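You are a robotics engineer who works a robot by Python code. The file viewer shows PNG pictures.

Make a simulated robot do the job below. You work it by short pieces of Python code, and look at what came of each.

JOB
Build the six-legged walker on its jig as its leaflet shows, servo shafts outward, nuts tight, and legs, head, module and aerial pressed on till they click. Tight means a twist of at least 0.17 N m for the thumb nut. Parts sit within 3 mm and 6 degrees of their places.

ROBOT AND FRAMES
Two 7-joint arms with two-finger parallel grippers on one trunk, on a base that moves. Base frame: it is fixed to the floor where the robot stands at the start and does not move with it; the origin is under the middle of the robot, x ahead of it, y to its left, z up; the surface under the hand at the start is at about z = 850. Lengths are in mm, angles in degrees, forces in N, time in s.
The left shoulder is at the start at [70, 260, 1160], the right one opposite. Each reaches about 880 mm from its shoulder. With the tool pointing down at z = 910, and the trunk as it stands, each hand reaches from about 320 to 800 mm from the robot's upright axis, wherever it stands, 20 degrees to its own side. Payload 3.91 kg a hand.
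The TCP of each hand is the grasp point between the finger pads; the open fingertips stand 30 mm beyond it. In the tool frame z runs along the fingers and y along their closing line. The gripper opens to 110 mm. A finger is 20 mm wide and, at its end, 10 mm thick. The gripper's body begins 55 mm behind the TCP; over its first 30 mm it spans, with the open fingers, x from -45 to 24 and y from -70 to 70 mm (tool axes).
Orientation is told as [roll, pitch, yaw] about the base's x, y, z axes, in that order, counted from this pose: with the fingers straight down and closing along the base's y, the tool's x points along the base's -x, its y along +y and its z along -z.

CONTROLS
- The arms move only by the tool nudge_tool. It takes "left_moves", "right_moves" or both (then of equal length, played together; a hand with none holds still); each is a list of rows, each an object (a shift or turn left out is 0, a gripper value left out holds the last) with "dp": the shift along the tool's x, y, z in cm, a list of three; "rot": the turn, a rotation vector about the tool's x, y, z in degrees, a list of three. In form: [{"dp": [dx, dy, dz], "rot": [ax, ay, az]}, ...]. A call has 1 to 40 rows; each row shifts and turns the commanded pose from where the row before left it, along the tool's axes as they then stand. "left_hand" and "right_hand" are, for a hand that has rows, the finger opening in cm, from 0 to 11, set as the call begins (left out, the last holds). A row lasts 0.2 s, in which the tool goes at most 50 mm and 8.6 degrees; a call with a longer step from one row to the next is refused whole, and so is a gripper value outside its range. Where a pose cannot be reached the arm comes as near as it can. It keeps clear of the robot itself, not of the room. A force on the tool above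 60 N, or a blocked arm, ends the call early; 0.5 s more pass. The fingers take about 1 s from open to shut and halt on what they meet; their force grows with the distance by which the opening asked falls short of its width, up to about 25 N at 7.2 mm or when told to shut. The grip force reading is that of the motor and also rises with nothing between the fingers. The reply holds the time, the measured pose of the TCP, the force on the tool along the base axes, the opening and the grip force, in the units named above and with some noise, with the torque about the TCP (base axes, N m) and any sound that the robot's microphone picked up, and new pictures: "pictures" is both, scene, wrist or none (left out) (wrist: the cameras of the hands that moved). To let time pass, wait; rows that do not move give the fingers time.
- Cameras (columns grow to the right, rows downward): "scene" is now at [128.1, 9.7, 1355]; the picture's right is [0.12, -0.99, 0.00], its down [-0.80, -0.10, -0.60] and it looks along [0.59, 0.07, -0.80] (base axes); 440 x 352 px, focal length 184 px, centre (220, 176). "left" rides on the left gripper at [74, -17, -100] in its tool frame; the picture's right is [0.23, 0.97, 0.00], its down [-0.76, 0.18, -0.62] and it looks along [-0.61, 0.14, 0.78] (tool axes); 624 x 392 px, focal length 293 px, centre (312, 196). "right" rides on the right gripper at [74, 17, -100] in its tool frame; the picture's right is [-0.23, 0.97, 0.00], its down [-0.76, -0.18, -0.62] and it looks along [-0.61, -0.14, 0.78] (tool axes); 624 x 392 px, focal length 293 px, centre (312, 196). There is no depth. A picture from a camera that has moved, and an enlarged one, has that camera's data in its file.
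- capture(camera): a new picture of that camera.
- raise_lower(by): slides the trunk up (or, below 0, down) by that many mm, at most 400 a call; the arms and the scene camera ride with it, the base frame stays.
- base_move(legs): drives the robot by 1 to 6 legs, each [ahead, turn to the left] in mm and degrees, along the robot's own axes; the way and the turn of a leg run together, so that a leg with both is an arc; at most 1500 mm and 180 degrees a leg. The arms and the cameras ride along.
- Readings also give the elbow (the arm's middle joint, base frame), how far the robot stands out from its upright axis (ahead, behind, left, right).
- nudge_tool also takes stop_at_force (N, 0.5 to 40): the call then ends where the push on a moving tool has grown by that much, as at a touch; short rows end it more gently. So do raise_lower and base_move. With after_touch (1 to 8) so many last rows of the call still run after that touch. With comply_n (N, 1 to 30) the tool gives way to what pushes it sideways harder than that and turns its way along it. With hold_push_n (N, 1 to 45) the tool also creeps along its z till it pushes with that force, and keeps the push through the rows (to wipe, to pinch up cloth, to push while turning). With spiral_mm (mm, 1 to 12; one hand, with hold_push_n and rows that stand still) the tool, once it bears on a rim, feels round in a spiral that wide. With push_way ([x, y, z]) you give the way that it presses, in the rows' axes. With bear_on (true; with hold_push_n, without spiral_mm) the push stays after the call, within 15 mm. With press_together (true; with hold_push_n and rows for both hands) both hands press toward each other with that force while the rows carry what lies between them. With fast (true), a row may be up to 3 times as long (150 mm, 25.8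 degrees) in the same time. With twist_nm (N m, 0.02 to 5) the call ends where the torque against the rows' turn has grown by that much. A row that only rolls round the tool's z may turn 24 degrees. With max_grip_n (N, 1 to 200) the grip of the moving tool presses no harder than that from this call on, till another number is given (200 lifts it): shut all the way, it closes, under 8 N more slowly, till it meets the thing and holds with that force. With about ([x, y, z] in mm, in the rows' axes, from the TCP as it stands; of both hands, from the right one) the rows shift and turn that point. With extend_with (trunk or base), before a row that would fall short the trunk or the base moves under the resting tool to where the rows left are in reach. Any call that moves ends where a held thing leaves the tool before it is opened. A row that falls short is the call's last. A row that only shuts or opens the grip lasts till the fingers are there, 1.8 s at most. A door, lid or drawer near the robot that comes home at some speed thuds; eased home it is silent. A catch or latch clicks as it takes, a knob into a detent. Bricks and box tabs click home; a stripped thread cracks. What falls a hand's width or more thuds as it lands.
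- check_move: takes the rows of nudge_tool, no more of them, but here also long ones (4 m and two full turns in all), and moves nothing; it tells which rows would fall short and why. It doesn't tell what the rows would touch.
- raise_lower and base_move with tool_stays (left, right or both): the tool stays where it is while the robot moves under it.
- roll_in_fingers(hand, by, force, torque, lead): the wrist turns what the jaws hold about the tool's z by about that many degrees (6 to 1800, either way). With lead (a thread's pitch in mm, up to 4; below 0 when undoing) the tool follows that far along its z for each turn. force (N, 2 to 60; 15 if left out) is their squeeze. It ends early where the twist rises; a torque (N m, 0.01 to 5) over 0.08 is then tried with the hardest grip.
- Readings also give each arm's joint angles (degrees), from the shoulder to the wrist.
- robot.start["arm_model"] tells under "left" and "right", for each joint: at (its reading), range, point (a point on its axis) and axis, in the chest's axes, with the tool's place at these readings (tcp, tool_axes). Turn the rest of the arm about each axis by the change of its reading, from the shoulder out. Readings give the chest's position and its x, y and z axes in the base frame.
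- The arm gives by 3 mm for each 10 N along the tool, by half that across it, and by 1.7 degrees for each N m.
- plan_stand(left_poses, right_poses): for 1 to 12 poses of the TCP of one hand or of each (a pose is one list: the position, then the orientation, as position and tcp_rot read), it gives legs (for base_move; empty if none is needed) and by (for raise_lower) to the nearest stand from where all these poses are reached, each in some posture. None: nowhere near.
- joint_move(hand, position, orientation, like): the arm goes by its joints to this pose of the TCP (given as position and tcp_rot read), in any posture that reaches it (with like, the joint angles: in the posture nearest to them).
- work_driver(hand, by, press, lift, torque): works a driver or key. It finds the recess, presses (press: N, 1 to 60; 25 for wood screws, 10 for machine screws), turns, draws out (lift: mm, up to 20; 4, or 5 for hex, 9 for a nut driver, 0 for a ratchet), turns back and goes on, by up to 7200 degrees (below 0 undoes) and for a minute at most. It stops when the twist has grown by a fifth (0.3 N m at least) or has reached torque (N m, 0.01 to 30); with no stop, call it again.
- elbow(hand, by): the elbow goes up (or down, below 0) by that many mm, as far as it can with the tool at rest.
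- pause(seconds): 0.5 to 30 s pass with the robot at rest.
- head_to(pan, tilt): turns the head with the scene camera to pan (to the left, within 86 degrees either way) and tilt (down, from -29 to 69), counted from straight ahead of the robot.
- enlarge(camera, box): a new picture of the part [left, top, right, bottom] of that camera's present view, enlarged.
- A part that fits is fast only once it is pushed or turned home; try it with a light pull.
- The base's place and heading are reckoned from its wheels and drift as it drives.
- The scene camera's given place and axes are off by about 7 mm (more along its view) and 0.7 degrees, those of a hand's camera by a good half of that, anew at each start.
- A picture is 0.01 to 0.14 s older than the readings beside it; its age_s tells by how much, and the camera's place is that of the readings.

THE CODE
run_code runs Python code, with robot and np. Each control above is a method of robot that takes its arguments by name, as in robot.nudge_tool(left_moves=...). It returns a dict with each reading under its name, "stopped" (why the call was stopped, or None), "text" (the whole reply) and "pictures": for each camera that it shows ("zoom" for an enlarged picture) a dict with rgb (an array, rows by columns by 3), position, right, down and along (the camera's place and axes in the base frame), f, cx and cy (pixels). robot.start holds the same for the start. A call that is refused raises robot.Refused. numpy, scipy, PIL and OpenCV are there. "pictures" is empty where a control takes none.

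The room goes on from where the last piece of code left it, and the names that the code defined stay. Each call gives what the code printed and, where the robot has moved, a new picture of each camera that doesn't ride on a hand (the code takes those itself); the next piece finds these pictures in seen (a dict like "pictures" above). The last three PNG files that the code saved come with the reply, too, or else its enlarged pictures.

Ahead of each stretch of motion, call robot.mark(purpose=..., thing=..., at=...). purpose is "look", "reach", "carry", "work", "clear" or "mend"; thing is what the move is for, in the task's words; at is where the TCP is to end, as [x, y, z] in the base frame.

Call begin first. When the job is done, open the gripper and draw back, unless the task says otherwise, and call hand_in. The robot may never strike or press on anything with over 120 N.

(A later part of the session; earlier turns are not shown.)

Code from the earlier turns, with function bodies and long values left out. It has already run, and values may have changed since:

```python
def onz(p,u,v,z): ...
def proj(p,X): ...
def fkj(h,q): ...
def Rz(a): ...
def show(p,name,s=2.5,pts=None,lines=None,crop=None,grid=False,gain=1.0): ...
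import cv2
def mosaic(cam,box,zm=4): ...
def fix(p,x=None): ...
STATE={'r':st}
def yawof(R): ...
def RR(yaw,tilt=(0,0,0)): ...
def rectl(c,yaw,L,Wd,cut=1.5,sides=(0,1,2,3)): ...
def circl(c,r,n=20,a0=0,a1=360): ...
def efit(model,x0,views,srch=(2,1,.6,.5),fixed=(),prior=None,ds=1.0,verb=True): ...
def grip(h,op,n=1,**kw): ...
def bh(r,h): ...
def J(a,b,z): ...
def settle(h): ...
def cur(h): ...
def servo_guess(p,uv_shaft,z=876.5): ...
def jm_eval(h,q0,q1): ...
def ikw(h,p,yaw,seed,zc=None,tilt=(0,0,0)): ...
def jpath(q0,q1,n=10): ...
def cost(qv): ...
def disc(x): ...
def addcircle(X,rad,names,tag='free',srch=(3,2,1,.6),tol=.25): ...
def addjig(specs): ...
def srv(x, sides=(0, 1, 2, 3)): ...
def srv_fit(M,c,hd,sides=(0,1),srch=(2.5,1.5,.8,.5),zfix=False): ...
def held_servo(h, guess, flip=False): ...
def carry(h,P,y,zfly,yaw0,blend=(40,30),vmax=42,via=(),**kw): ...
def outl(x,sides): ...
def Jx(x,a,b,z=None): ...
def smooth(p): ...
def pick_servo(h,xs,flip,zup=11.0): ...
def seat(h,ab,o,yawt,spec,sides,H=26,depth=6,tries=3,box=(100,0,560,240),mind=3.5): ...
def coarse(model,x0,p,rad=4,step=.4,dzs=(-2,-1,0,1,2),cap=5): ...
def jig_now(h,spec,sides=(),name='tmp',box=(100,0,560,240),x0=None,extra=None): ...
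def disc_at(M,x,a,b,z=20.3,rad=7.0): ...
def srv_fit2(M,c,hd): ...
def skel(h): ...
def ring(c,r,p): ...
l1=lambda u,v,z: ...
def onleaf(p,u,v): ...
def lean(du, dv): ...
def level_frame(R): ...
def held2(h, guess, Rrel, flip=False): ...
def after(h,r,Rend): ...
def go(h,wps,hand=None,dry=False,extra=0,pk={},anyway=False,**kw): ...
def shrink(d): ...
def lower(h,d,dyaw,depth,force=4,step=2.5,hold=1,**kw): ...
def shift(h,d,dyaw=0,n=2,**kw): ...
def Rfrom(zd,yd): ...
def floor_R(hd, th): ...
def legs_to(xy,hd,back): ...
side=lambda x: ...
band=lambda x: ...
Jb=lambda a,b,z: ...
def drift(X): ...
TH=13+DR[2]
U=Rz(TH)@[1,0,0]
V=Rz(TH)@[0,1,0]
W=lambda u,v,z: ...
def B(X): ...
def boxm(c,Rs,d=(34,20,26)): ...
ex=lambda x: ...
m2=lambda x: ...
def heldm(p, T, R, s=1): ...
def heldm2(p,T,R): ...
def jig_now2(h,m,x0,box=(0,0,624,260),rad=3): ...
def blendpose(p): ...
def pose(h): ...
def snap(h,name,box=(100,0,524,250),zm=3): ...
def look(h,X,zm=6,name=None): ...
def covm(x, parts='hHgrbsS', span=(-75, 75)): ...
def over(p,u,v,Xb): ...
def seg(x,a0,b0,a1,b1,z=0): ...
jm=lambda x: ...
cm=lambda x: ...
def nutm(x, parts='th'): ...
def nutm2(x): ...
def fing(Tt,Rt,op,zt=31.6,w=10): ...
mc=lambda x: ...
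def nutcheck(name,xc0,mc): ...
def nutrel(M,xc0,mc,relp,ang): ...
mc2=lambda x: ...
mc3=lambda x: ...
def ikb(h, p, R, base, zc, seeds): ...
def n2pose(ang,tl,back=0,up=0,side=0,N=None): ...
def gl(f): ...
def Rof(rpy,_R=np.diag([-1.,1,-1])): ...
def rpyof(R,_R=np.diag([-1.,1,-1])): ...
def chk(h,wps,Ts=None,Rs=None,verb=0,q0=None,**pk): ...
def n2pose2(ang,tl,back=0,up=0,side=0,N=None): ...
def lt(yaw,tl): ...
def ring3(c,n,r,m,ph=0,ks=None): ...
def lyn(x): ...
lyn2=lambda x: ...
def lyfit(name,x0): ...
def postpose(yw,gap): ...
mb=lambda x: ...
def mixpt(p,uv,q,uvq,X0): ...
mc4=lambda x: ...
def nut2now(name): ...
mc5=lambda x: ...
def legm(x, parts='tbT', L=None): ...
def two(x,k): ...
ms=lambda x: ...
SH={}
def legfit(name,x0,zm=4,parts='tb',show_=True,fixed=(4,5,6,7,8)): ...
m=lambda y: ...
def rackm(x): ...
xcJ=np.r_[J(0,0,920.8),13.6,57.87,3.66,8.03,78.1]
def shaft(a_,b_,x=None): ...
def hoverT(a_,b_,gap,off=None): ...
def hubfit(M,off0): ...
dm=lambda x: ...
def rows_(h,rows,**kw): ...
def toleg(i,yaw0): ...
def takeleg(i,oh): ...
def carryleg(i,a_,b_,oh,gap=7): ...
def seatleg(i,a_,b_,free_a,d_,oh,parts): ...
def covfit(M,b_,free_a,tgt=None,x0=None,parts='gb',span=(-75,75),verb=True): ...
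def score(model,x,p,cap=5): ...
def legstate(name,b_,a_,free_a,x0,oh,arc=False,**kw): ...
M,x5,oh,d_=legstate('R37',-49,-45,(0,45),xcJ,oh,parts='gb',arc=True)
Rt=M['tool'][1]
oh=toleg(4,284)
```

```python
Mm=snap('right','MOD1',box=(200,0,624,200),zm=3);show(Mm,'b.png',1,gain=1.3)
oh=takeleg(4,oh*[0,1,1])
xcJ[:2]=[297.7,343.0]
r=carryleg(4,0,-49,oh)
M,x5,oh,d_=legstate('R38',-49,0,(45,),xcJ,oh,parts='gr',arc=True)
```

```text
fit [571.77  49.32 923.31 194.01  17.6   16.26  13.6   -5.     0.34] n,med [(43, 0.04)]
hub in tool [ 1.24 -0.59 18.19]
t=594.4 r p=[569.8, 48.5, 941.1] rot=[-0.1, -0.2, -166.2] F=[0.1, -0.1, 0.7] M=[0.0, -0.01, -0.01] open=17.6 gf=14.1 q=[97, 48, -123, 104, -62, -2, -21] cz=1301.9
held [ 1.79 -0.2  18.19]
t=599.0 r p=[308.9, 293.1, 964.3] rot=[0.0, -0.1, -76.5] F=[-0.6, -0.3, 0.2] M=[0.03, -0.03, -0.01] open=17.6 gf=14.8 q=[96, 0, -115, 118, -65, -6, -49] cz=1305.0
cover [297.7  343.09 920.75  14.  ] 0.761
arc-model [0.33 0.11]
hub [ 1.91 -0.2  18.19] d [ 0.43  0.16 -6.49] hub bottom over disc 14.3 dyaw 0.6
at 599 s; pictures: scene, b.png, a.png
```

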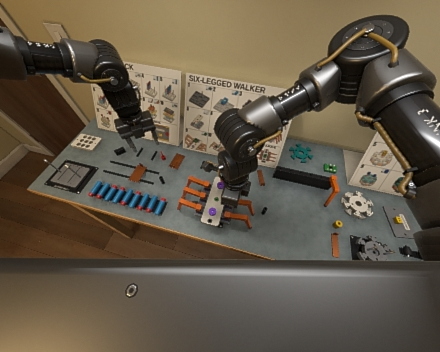

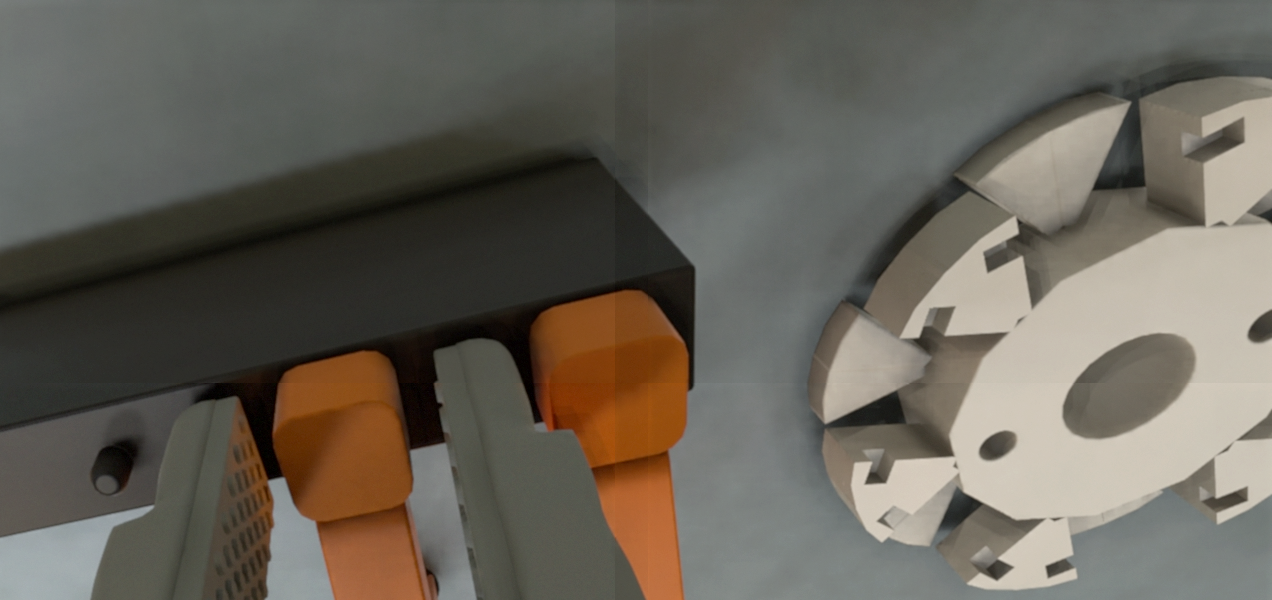

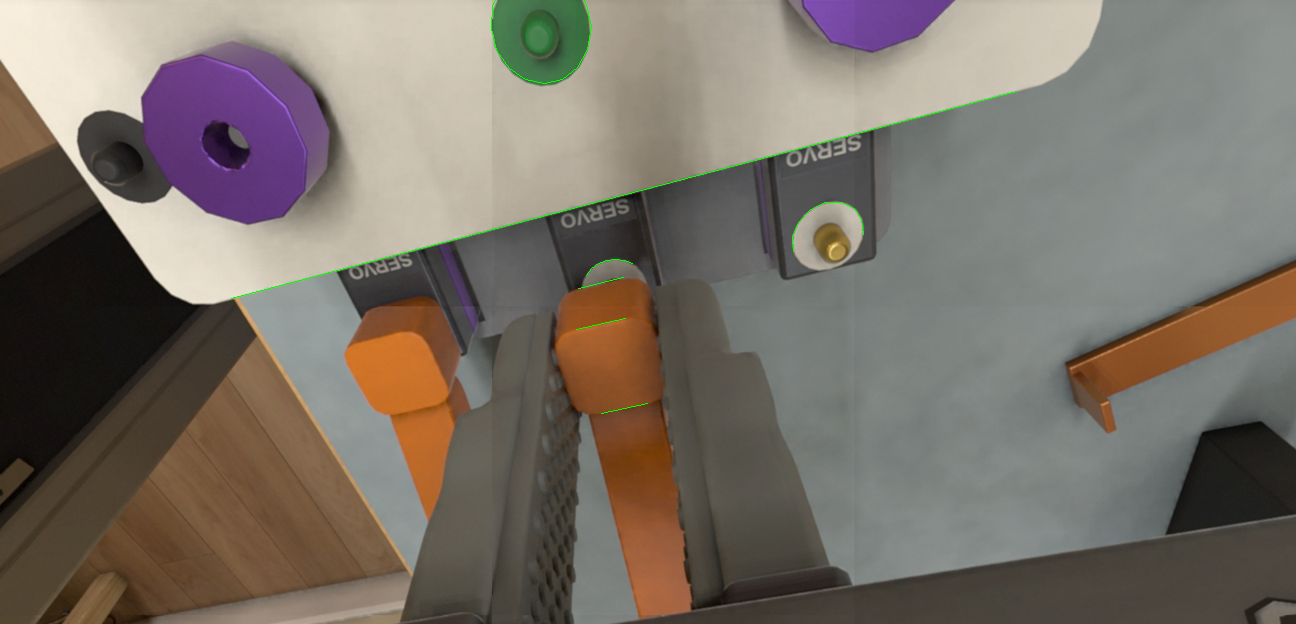

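```python
Rt=M['tool'][1]
seatleg(4,0,-49,(45,),d_+[.25,.1,0]-Rt@[.8,0,0],oh,'g')
```

```text
t=601.1 r p=[309.5, 293.8, 955.2] rot=[-0.1, -0.1, -76.5] F=[0.2, -0.7, 0.9] M=[-0.02, 0.0, 0.0] open=17.6 gf=14.3 q=[95, -1, -116, 116, -65, -6, -50] cz=1304.9 stopped in row 8 (right hand): the force on the tool changed by as much as was asked; the commanded pose now lies on the row's line, as far along as the tool got
cover [297.72 342.93 920.9   14.03] 0.939
hub [ 1.87 -0.2  18.19] d [ 0.21 -0.71  2.27] hub bottom over disc 5.5 dyaw 0.7
not down
at 601 s; pictures: scene, a.png
```

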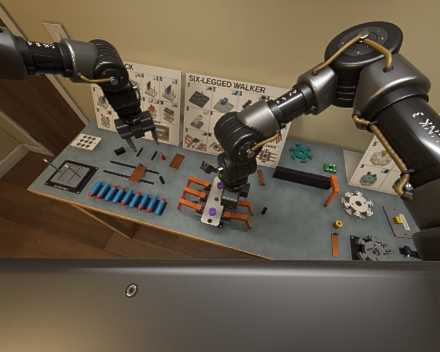

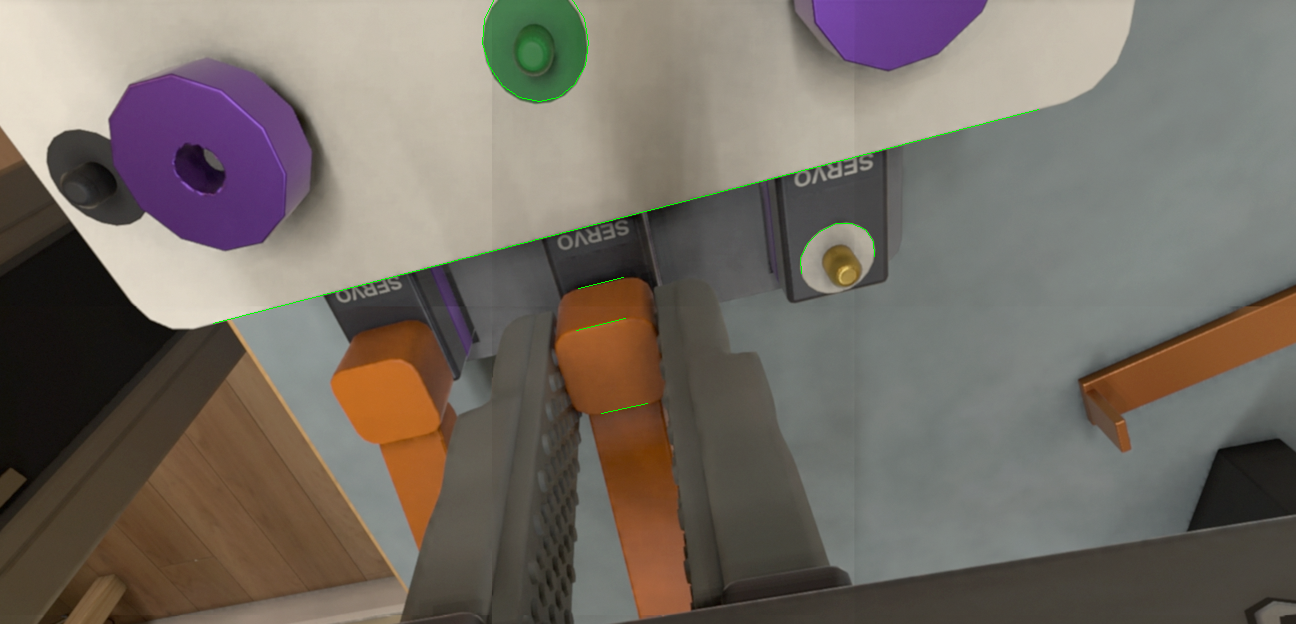

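```python
seatleg(4,0,-49,(45,),np.array([.55,-1.45,2.0]),oh,'g')
```

```text
t=602.3 r p=[311.5, 292.7, 949.4] rot=[-0.1, -0.1, -76.5] F=[-0.7, 0.2, 0.0] M=[0.0, 0.04, -0.02] open=17.6 gf=14.6 q=[94, 0, -116, 116, -65, -7, -51] cz=1305.0
cover [298.73 342.04 919.62  14.15] 0.908
hub [ 1.88 -0.2  18.19] d [-1.07 -0.09  7.07] hub bottom over disc 0.7 dyaw 0.7
t=604.5 r p=[311.7, 291.7, 947.2] rot=[0.3, -0.1, -76.2] F=[0.9, -1.0, 0.1] M=[-0.21, -0.05, -0.01] open=17.3 gf=24.8 q=[94, -1, -116, 116, -65, -8, -51] cz=1304.7 heard: snap stopped in row 8 (right hand): the force on the tool changed by as much as was asked; the commanded pose now lies on the row's line, as far along as the tool got
t=605.9 r p=[311.7, 292.2, 947.4] rot=[0.1, 0.1, -76.3] F=[0.2, -0.7, -0.5] M=[0.1, 0.01, 0.06] open=17.3 gf=25.3 q=[94, 0, -116, 116, -65, -8, -51] cz=1305.0 stopped in row 5 (right hand): the force on the tool changed by as much as was asked; the commanded pose now lies on the row's line, as far along as the tool got
cover [299.13 342.56 920.85  14.23] 0.93
hub [ 1.82 -0.2  18.19] d [-0.41  0.67 10.05] hub bottom over disc -2.3 dyaw 0.5
at 606 s; pictures: scene, a.png
```

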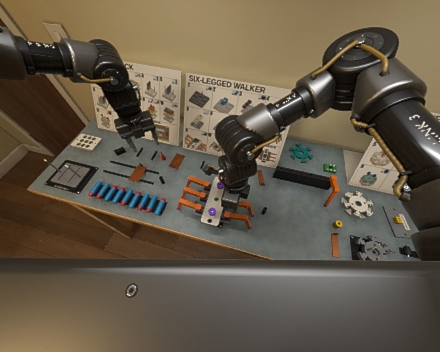

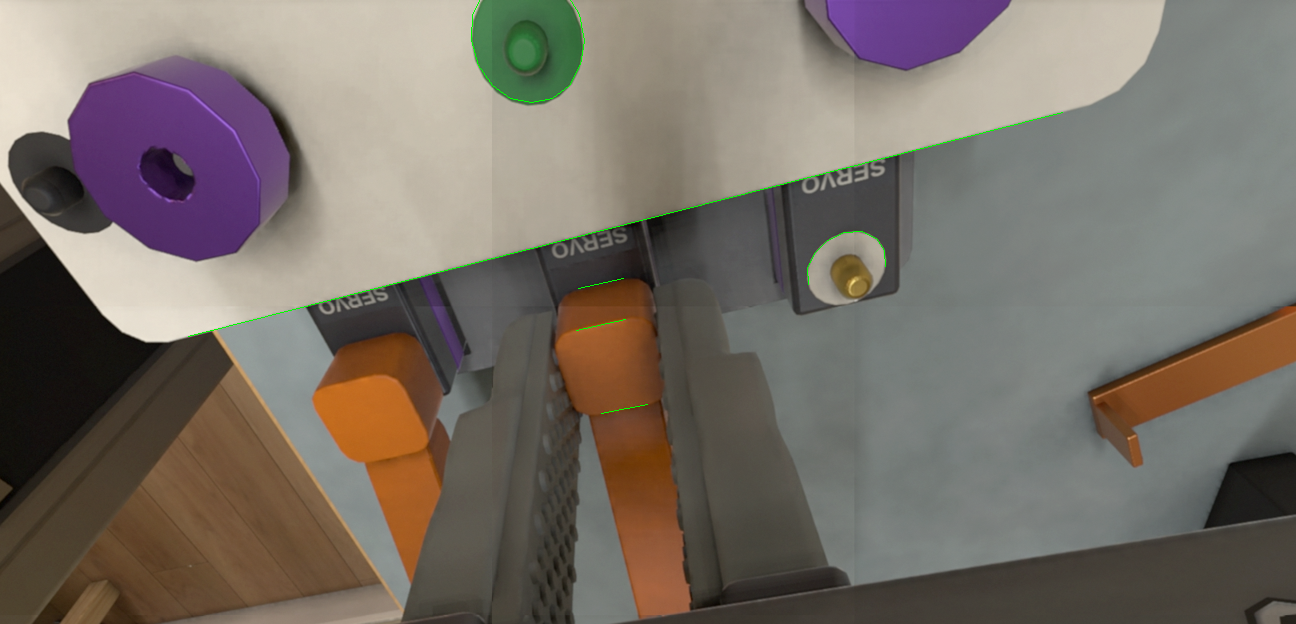

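```python
oh=toleg(5,284)
```

```text
t=610.1 r p=[580.4, 10.1, 941.2] rot=[-0.1, 0.0, -166.0] F=[0.2, 0.8, 1.3] M=[0.0, -0.02, -0.01] open=28.2 gf=0.0 q=[96, 54, -122, 103, -62, -2, -27] cz=1307.5
fit [581.45  11.43 923.31 194.01  17.6   16.26  13.6   -5.     0.34] n,med [(44, 0.03)]
hub in tool [ 0.46 -0.82 17.88] yaw diff 0.08
at 610 s; pictures: scene, a.png
```

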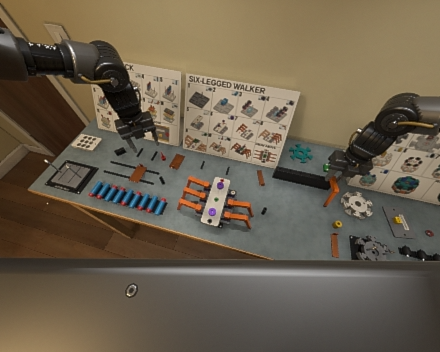

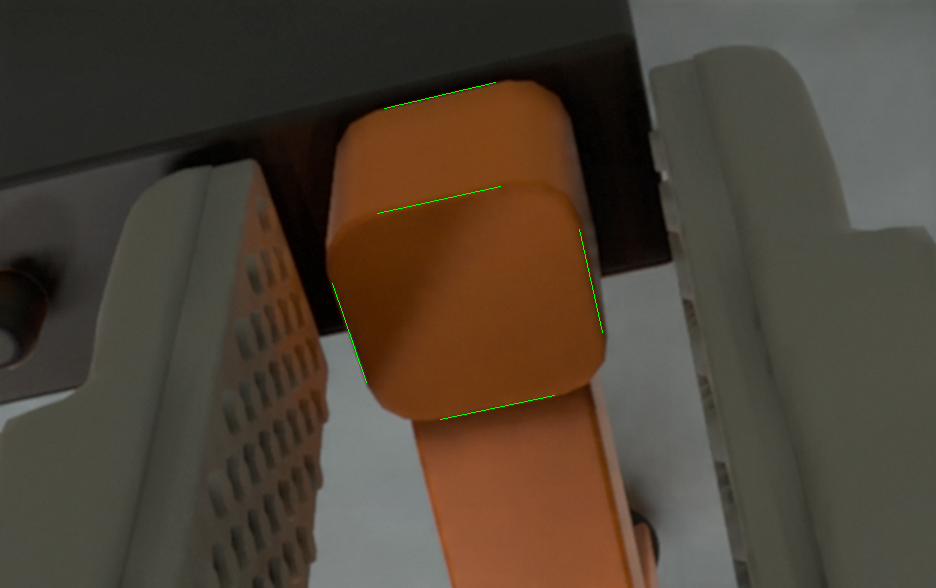

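```python
oh=takeleg(5,oh)
r=carryleg(5,45,-49,oh,gap=6)
M,x5,oh,d_=legstate('R39',-49,45,(),xcJ,oh,parts='gr',arc=True)
SM=fix(mosaic('scene',(300,130,380,200),6));show(SM,'b.png',2.4,gain=1.3)
```

```text
fit [581.44  11.44 923.32 194.17  17.6   16.26  13.6   -5.     0.34] n,med [(43, 0.03)]
hub in tool [ 0.46 -0.83 17.88]
t=611.1 r p=[580.9, 10.4, 940.9] rot=[-0.2, -0.1, -166.0] F=[-0.7, 0.2, -1.3] M=[0.01, -0.03, 0.0] open=17.6 gf=13.6 q=[96, 54, -122, 103, -62, -2, -27] cz=1307.5
held [-0.04 -0.2  17.88]
t=615.7 r p=[353.6, 308.4, 962.2] rot=[0.0, -0.2, -76.2] F=[1.3, 0.1, -0.7] M=[-0.02, 0.03, 0.01] open=17.4 gf=14.5 q=[97, 2, -116, 110, -64, -2, -59] cz=1303.7
cover [298.5  342.84 919.13  14.21] 0.902
arc-model [0.84 0.07]
hub [ 0.03 -0.2  17.88] d [-0.57 -1.84 -6.47] hub bottom over disc 14.3 dyaw 0.5
at 616 s; pictures: scene, a.png, b.png
```

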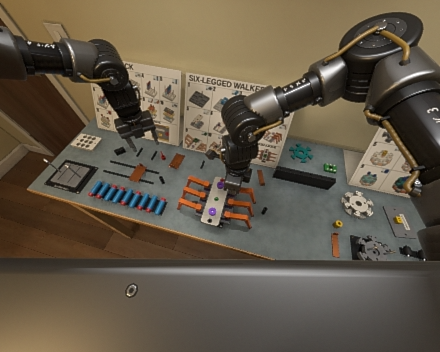

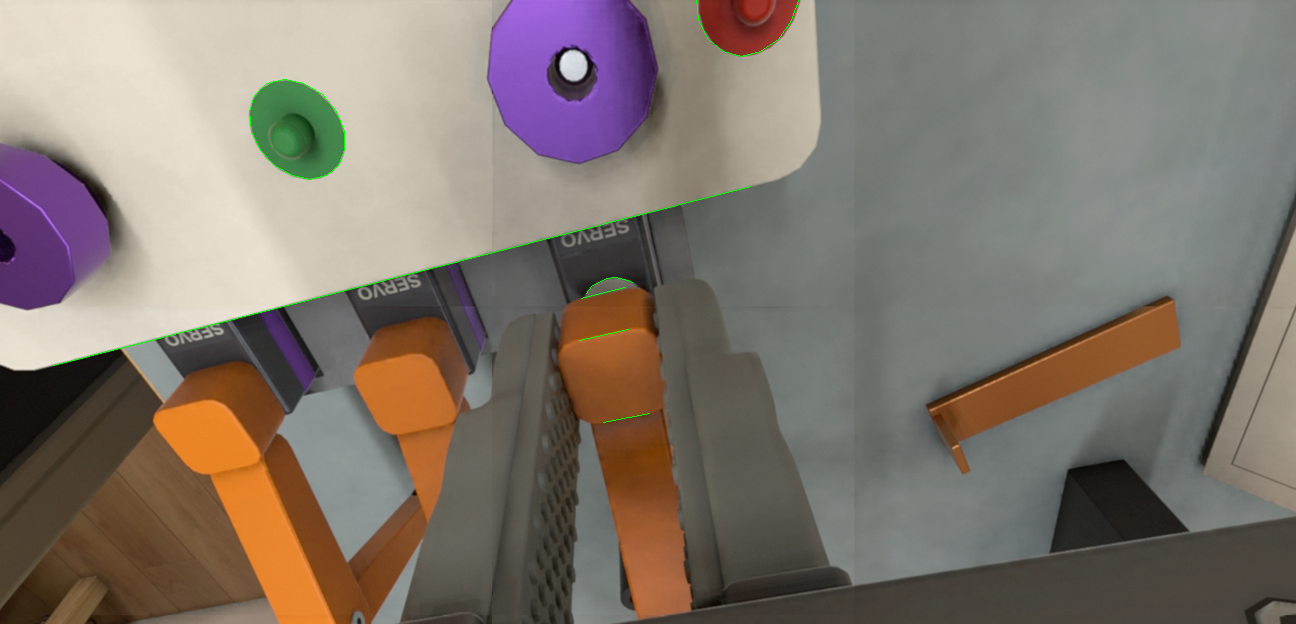

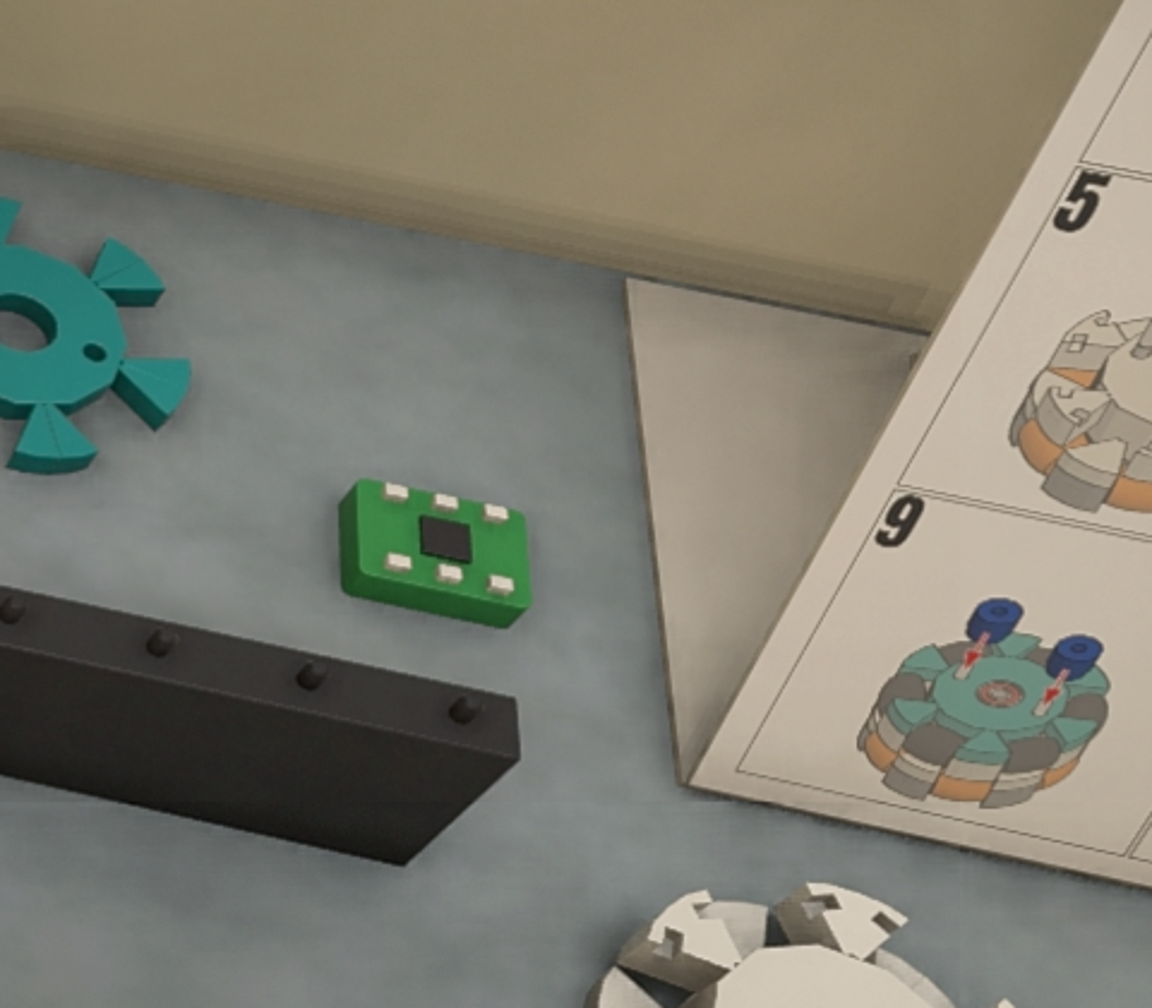

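```python
Rt=M['tool'][1]
seatleg(5,45,-49,(),d_+[.55,.05,0]-Rt@[.6,0,0],oh,'gr')
```

```text
t=617.6 r p=[353.4, 304.4, 947.7] rot=[0.0, -0.2, -76.2] F=[1.2, 0.1, -0.1] M=[-0.01, 0.01, -0.01] open=17.4 gf=14.6 q=[95, 2, -117, 109, -63, -4, -60] cz=1303.7
cover [298.15 341.85 919.08  14.08] 0.89
hub [ 0.01 -0.2  17.88] d [-1.42  0.64  7.27] hub bottom over disc 0.5 dyaw 0.5
t=619.9 r p=[354.0, 305.1, 946.4] rot=[0.1, -0.5, -76.3] F=[1.5, 0.7, 1.8] M=[-0.19, -0.03, 0.01] open=17.1 gf=25.1 q=[95, 2, -117, 109, -63, -4, -60] cz=1303.5 heard: snap stopped in row 8 (right hand): the force on the tool changed by as much as was asked; the commanded pose now lies on the row's line, as far along as the tool got
t=621.4 r p=[351.7, 304.1, 946.8] rot=[-0.1, -0.2, -76.4] F=[1.6, 0.9, 0.7] M=[-0.13, 0.01, -0.06] open=17.1 gf=24.8 q=[95, 2, -117, 109, -63, -4, -60] cz=1303.7 stopped in row 5 (right hand): the force on the tool changed by as much as was asked; the commanded pose now lies on the row's line, as far along as the tool got
cover [296.61 341.33 919.23  13.98] 0.886
hub [-0.22 -0.2  17.88] d [-1.17  0.52  8.77] hub bottom over disc -1.0 dyaw 0.4
at 621 s; pictures: scene, a.png
```

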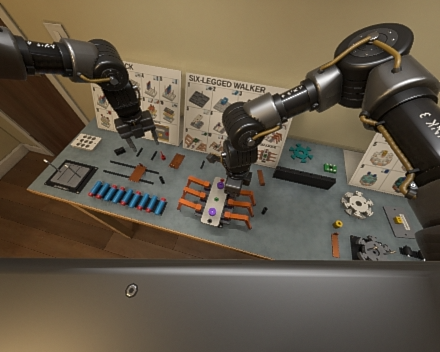

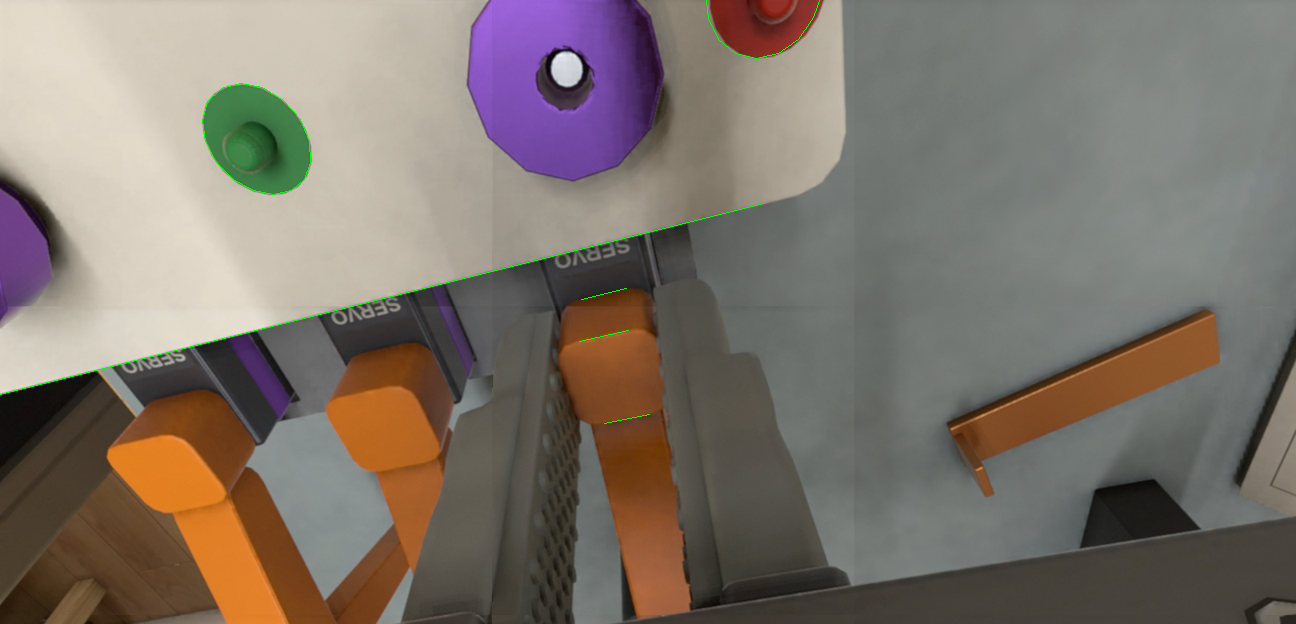

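```python
def modm(x,parts='tc',sides=(0,1,2,3)):
    # top centre, azimuth of the long side, L, W, chip size, chip height
    o=[]
    if 't' in parts:o+=rectl(x[:3],x[3],x[4],x[5],cut=4,sides=sides)
    if 'c' in parts:o+=rectl(np.array(x[:3])+[0,0,x[7]],x[3],x[6],x[6],cut=1.5)
    return o
x=np.r_[onz(SM,445/2.4,540/2.4,860),TH+90,48,36,14,1.5]
x=coarse(modm,x,SM,rad=3,dzs=(0,));x=efit(modm,x,[SM],srch=(1.5,1,.7),fixed=(2,7));xm=x.copy();print(B(x[:3]),x[3]-TH)
show(SM,'a.png',8,crop=(130,190,240,270),gain=1.3,lines=modm(x)+rectl(x[:3]-[0,0,12],x[3],x[4],x[5],4,(1,3,0)))
print('board side',B(onz(SM,682/2.4,784/2.4,848)),B(onz(SM,627/2.4,280/2.4,848)))
ym=x[3]+180;tm=lt(ym+180,12);Rg=RR(ym,tm);Tg=np.r_[x[:2],852.5]-Rg@[0,0,31.6]
q_,e=ikw('right',Tg,ym,[96,54,-122,103,-62,-2,-110],tilt=tm);r_=STATE['r'];C=np.array(r_['chest axes']).T;c=np.array(r_['chest position'])
_,_,Jq,P=fkj('right',q_);print(q_.round(),e,[B(C@p_+c).round() for p_ in P[3:]],'axis6',Rz(-TH)@C@Jq[3:,5]/200)
```

```text
fit [680.92  11.83 860.   103.88  47.54  35.8   14.68   1.5 ] n,med [(175, 0.05)]
[ 661.69 -154.78  860.  ] 90.05240418765794
board side [ 604.08 -222.43  848.  ] [ 793.84 -222.17  848.  ]
[  87.   37. -123.   69.  -65.    2. -130.] 2.1132778369317277e-12 [array([ 498., -207., 1268.]), array([ 660.,  -91., 1145.]), array([ 662., -109., 1069.]), array([ 662., -120., 1016.])] axis6 [ 0.65  0.75 -0.16]
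at 621 s; pictures: a.png
```

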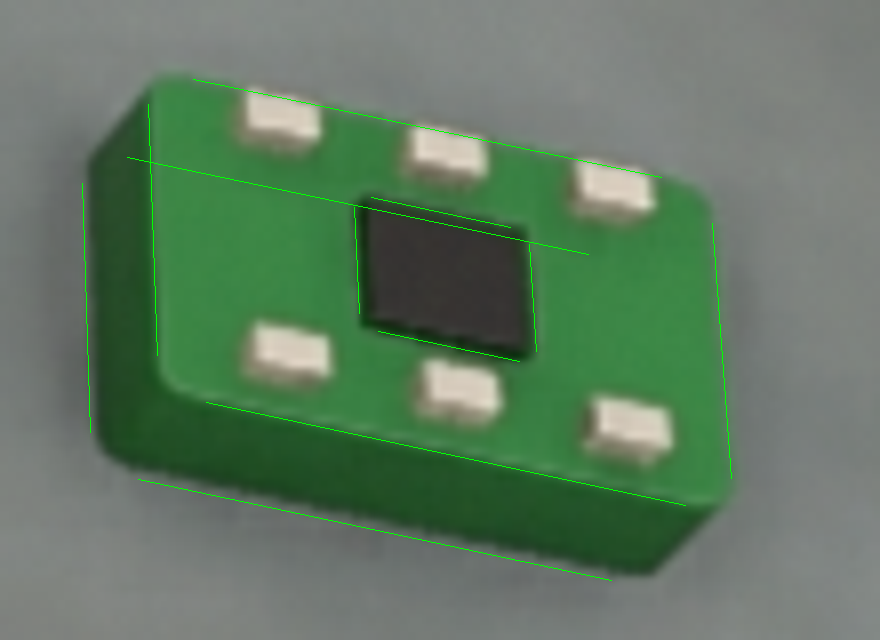

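```python
T0=cur('right')[0]
robot.mark(purpose='clear',thing='third right leg',at=(T0+[0,0,40]).tolist())
grip('right',28)
ym=xm[3]+180;Tg=np.r_[xm[:2],854+31.6]+V*1
r=go('right',[(T0+[0,0,28],284)],pk=dict(yaw0=284,vmax=20,ramp=1.2));T1=cur('right')[0]
robot.mark(purpose='reach',thing='green module',at=Tg.tolist())
r=go('right',[(T1+[0,0,22]+U*15,284),(W(590,-60,995),ym),(Tg+[0,0,75]+V*8,ym),(Tg,ym)],hand=52,pk=dict(yaw0=284,vmax=40,blend=[12,80,35],ramp=2.5));bh(r,'right')
M=snap('right','MOD2',box=(190,30,450,240),zm=4);Tt,Rt=M['tool']
x=xm.copy();x[2]=859;x[6]=14;x=coarse(modm,x,M,rad=4);x=efit(modm,x,[M],srch=(1,.7,.5,.4),fixed=(4,5,7))
show(M,'a.png',1.1,gain=1.3,lines=modm(x)+fing(Tt,Rt,52.5));print(Rt.T@(x[:3]-Tt),x[3]+180-360-yawof(Rt))
```

```text
t=626.5 r p=[680.3, 13.9, 884.7] rot=[0.2, 0.3, -75.9] F=[0.1, -0.2, -0.1] M=[0.05, 0.03, 0.02] open=52.0 gf=0.0 q=[89, 43, -126, 72, -54, 10, -133] cz=1303.6
fit [684.09  10.5  860.16 103.93  47.54  35.8   14.24   1.5 ] n,med [(180, 0.04)]
[-4.6   2.61 24.7 ] -0.23197217342968202
at 626 s; pictures: scene, a.png
```

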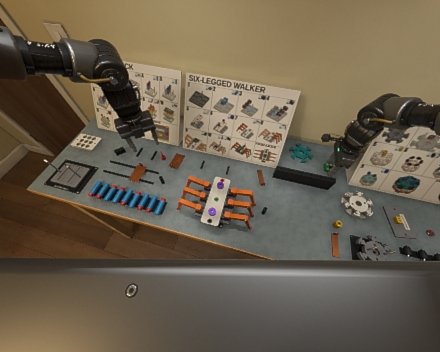

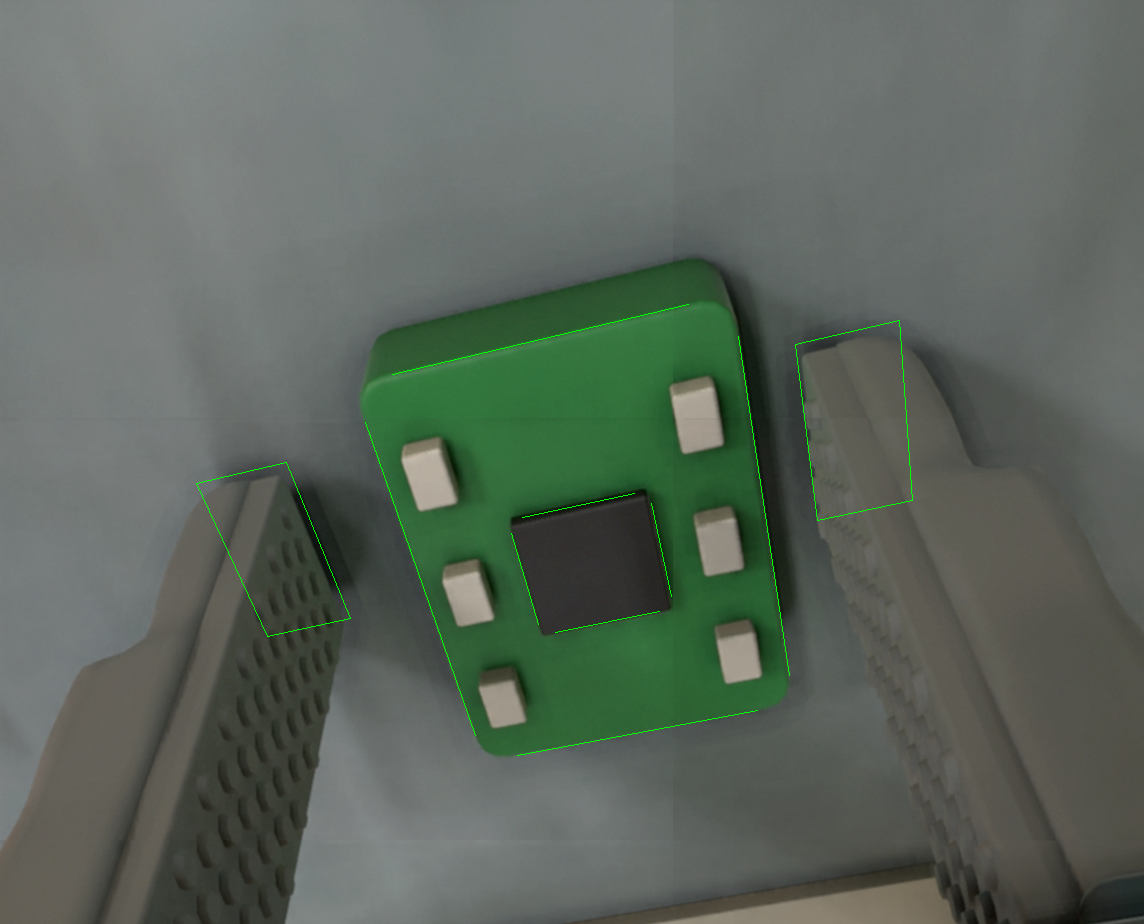

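```python
r=shift('right',Rt@[-4.7,2.8,3.2],n=2,stop_at_force=3)
r=grip('right',0,max_grip_n=16);bh(r,'right')
M=snap('right','MOD3',box=(190,30,450,240),zm=4);Tt,Rt=M['tool']
x[4:6]=[47.8,35.8];mm=lambda y:modm(y,'tc',(0,2))+[[Jx(y,s0,k*y[5]/2),Jx(y,s1,k*y[5]/2)] for k in(-1,1) for s0,s1 in((11,20),)]+[[Jx(y,-20,y[5]/2),Jx(y,-12,y[5]/2)]]
x=coarse(mm,x,M,rad=3);x=efit(mm,x,[M],srch=(1,.7,.5,.4),fixed=(4,5,7))
hb=efit(lambda z:rectl(x[:3]-[0,0,z[0]],x[3],x[4],x[5],5,(0,)),[11.],[M],srch=(1,.7,.5))
show(M,'a.png',1.1,gain=1.3,lines=mm(x));offm=Rt.T@(x[:3]-Tt);dym=x[3]-180-yawof(Rt);print(offm,dym,hb);xm2=x.copy()
```

```text
t=627.3 r p=[684.0, 11.3, 881.0] rot=[0.1, 0.3, -75.7] F=[0.0, -0.1, 0.1] M=[0.0, -0.01, 0.0] open=52.0 gf=0.0 q=[88, 43, -126, 70, -53, 11, -134] cz=1303.6
t=628.5 r p=[684.0, 10.9, 880.7] rot=[0.2, 0.4, -76.0] F=[0.3, -0.2, 0.7] M=[0.01, 0.02, -0.03] open=35.5 gf=14.3 q=[88, 43, -126, 70, -53, 11, -134] cz=1303.6
fit [684.29  10.61 858.79 104.35  47.8   35.8   14.65   1.5 ] n,med [(130, 0.04)]
fit [11.69] n,med [(26, 0.02)]
[-0.12 -0.28 22.3 ] 0.15432478345219636 [11.69]
at 629 s; pictures: scene, a.png
```

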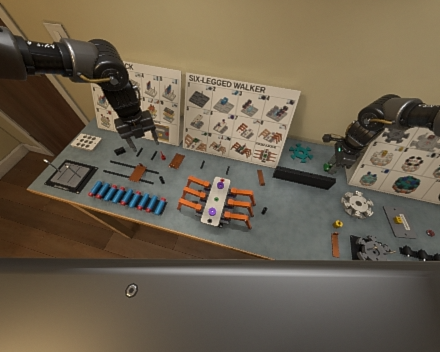

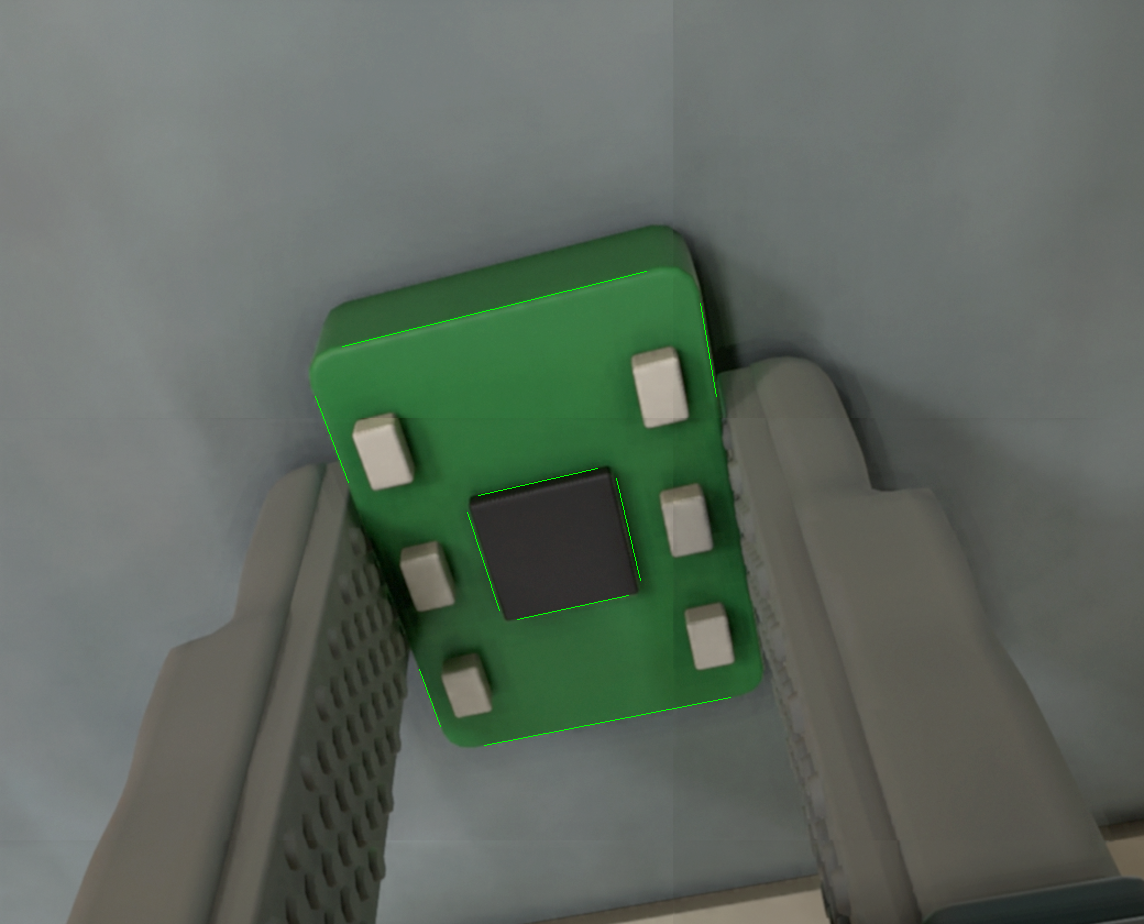

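```python
T0=cur('right')[0];yw=TH+180+.1;Pg=np.r_[297.7,342.6,920.3+7.5];Th=Pg+[0,0,7+11.7]-RR(yw)@offm
robot.mark(purpose='carry',thing='green module',at=(Th-[0,0,14.5]).tolist())
wps=[(T0+[0,0,105]+V*10,282),(W(520,60,1012),240),(Th+[0,0,42],yw+2),(Th,yw)]
r=go('right',wps,pk=dict(yaw0=284,vmax=32,wmax=7,blend=[45,80,24],ramp=3));bh(r,'right')
def modstate(name):
    M=snap('right',name,box=(110,0,530,260),zm=3);Tt,Rt=M['tool']
    def m(x): return covm(x,'sS',span=(28,80))+circl(Jx(x,78.1,0),8.03,10,x[3]-100,x[3]+100)+circl(Jx(x,49.6,0,16.8),12.15,24)
    best=None;x0=coarse(m,xcJ,M,rad=4,dzs=(-3,-2,-1,0,1,2,3));x5=efit(m,x0,[M],srch=(1,.7,.5,.4),fixed=(4,5,6,7))
    y=xm2.copy();y[:3]=Tt+Rt@offm;y[3]=yawof(Rt)+180+dym;y=efit(mm,y,[M],srch=(.7,.5,.4),fixed=(4,5,6,7),verb=False)
    d=Jx(x5,0,0,7.5)-(Tt+Rt@(offm+[0,0,11.7]));print('in tool',Rt.T@(y[:3]-Tt),'d',d,'dyaw %.1f'%((x5[3]-y[3]+90)%180-90))
    show(M,'a.png',1,gain=1.2,lines=m(x5)+mm(y));return M,x5,d
M,x5,d_=modstate('MOD4')
```

```text
t=633.5 r p=[297.2, 342.8, 970.8] rot=[0.1, 0.0, -165.7] F=[-0.8, 0.3, -0.8] M=[-0.02, -0.02, -0.01] open=35.5 gf=14.5 q=[95, -6, -111, 108, -68, -2, 38] cz=1302.2
fit [296.85 343.04 920.42  13.82  57.87   3.66   8.03  78.1 ] n,med [(95, 0.05)]
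in tool [-0.13 -0.25 22.29] d [-0.63  0.18 -8.82] dyaw -0.4
at 633 s; pictures: scene, a.png
```

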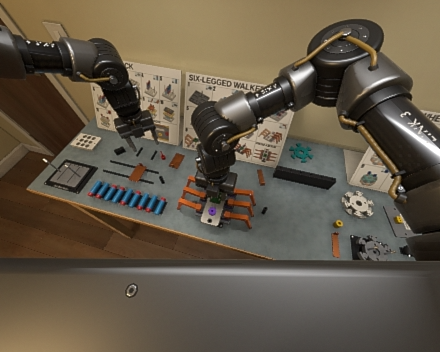

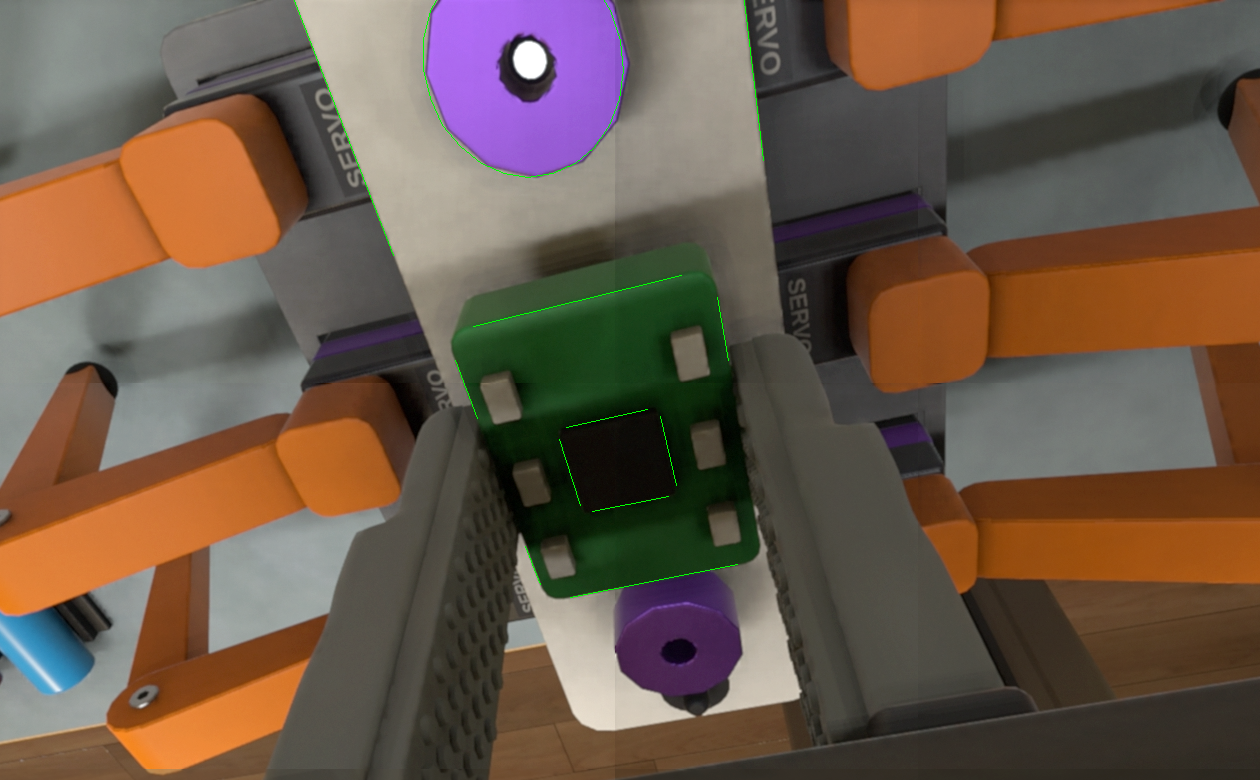

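```python
r=lower('right',[-.85,.1],-.4,8.8+7,force=4,step=2.4)
M,x5,d_=modstate('MOD5')
```

```text
t=635.7 r p=[296.7, 342.5, 957.9] rot=[0.1, -0.1, -166.2] F=[-0.2, -0.1, -1.2] M=[0.0, -0.02, 0.0] open=35.5 gf=14.1 q=[94, -6, -112, 107, -67, -3, 38] cz=1302.1 stopped in row 8 (right hand): the force on the tool changed by as much as was asked; the commanded pose now lies on the row's line, as far along as the tool got
fit [296.8  343.1  919.88  13.82  57.87   3.66   8.03  78.1 ] n,med [(97, 0.05)]
in tool [-0.12 -0.26 22.28] d [0.25 0.09 3.54] dyaw 0.1
at 636 s; pictures: scene, a.png
```

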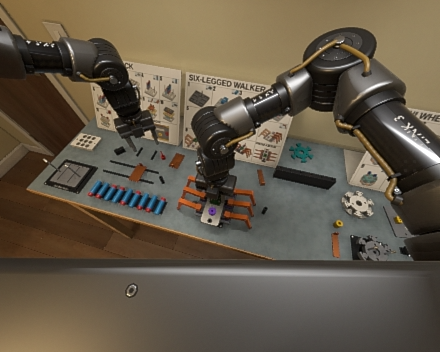

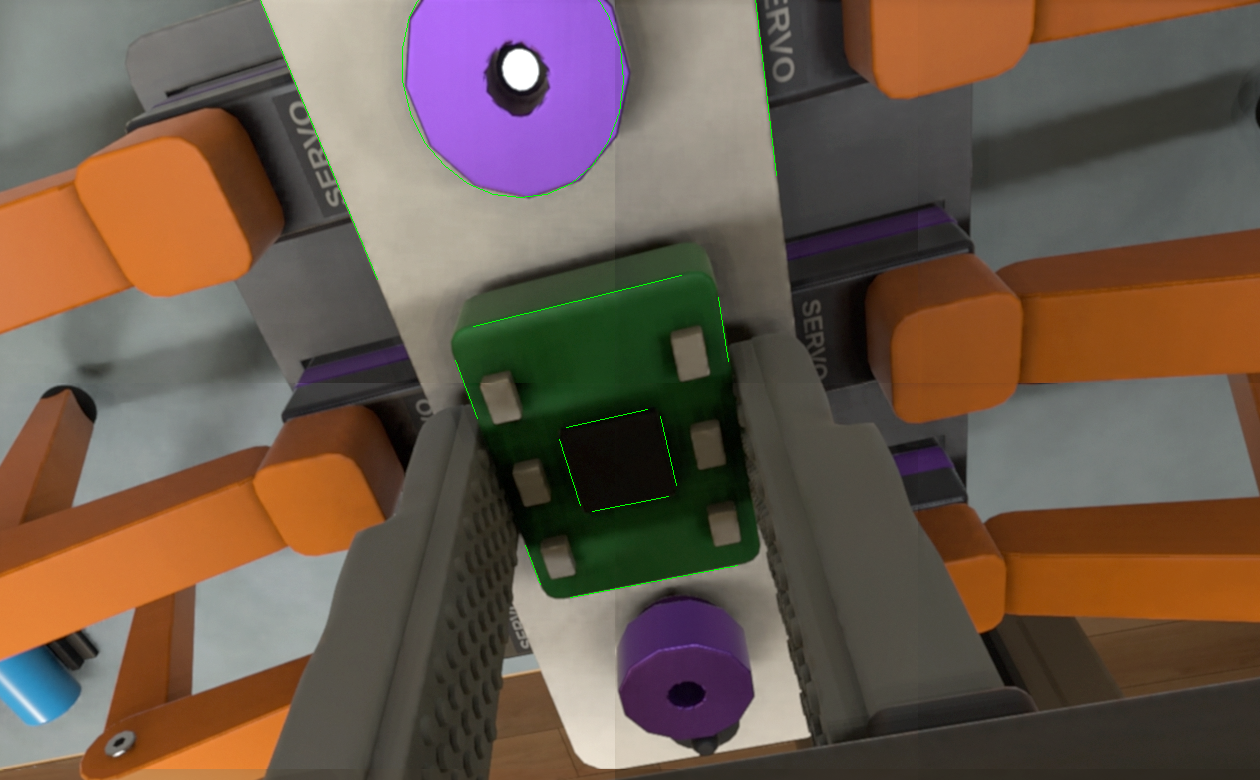

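```python
robot.mark(purpose='work',thing='green module',at=(cur('right')[0]-[0,0,4]).tolist())
r=rows_('right',[{'dp':[0,0,.15]}]*10,stop_at_force=20,max_grip_n=200)
M,x5,d_=modstate('MOD6')
```

```text
t=638.1 r p=[297.2, 343.5, 954.1] rot=[0.1, 0.1, -166.2] F=[-0.6, -0.2, 0.0] M=[0.02, -0.07, 0.0] open=35.4 gf=23.9 q=[93, -6, -112, 107, -67, -3, 37] cz=1301.9 heard: snap stopped in row 10 (right hand): the force on the tool changed by as much as was asked; the commanded pose now lies on the row's line, as far along as the tool got
fit [296.82 343.92 919.99  13.9   57.87   3.66   8.03  78.1 ] n,med [(88, 0.03)]
in tool [-0.26 -0.31 22.51] d [-0.15 -0.09  7.78] dyaw 0.3
at 638 s; pictures: scene, a.png
```

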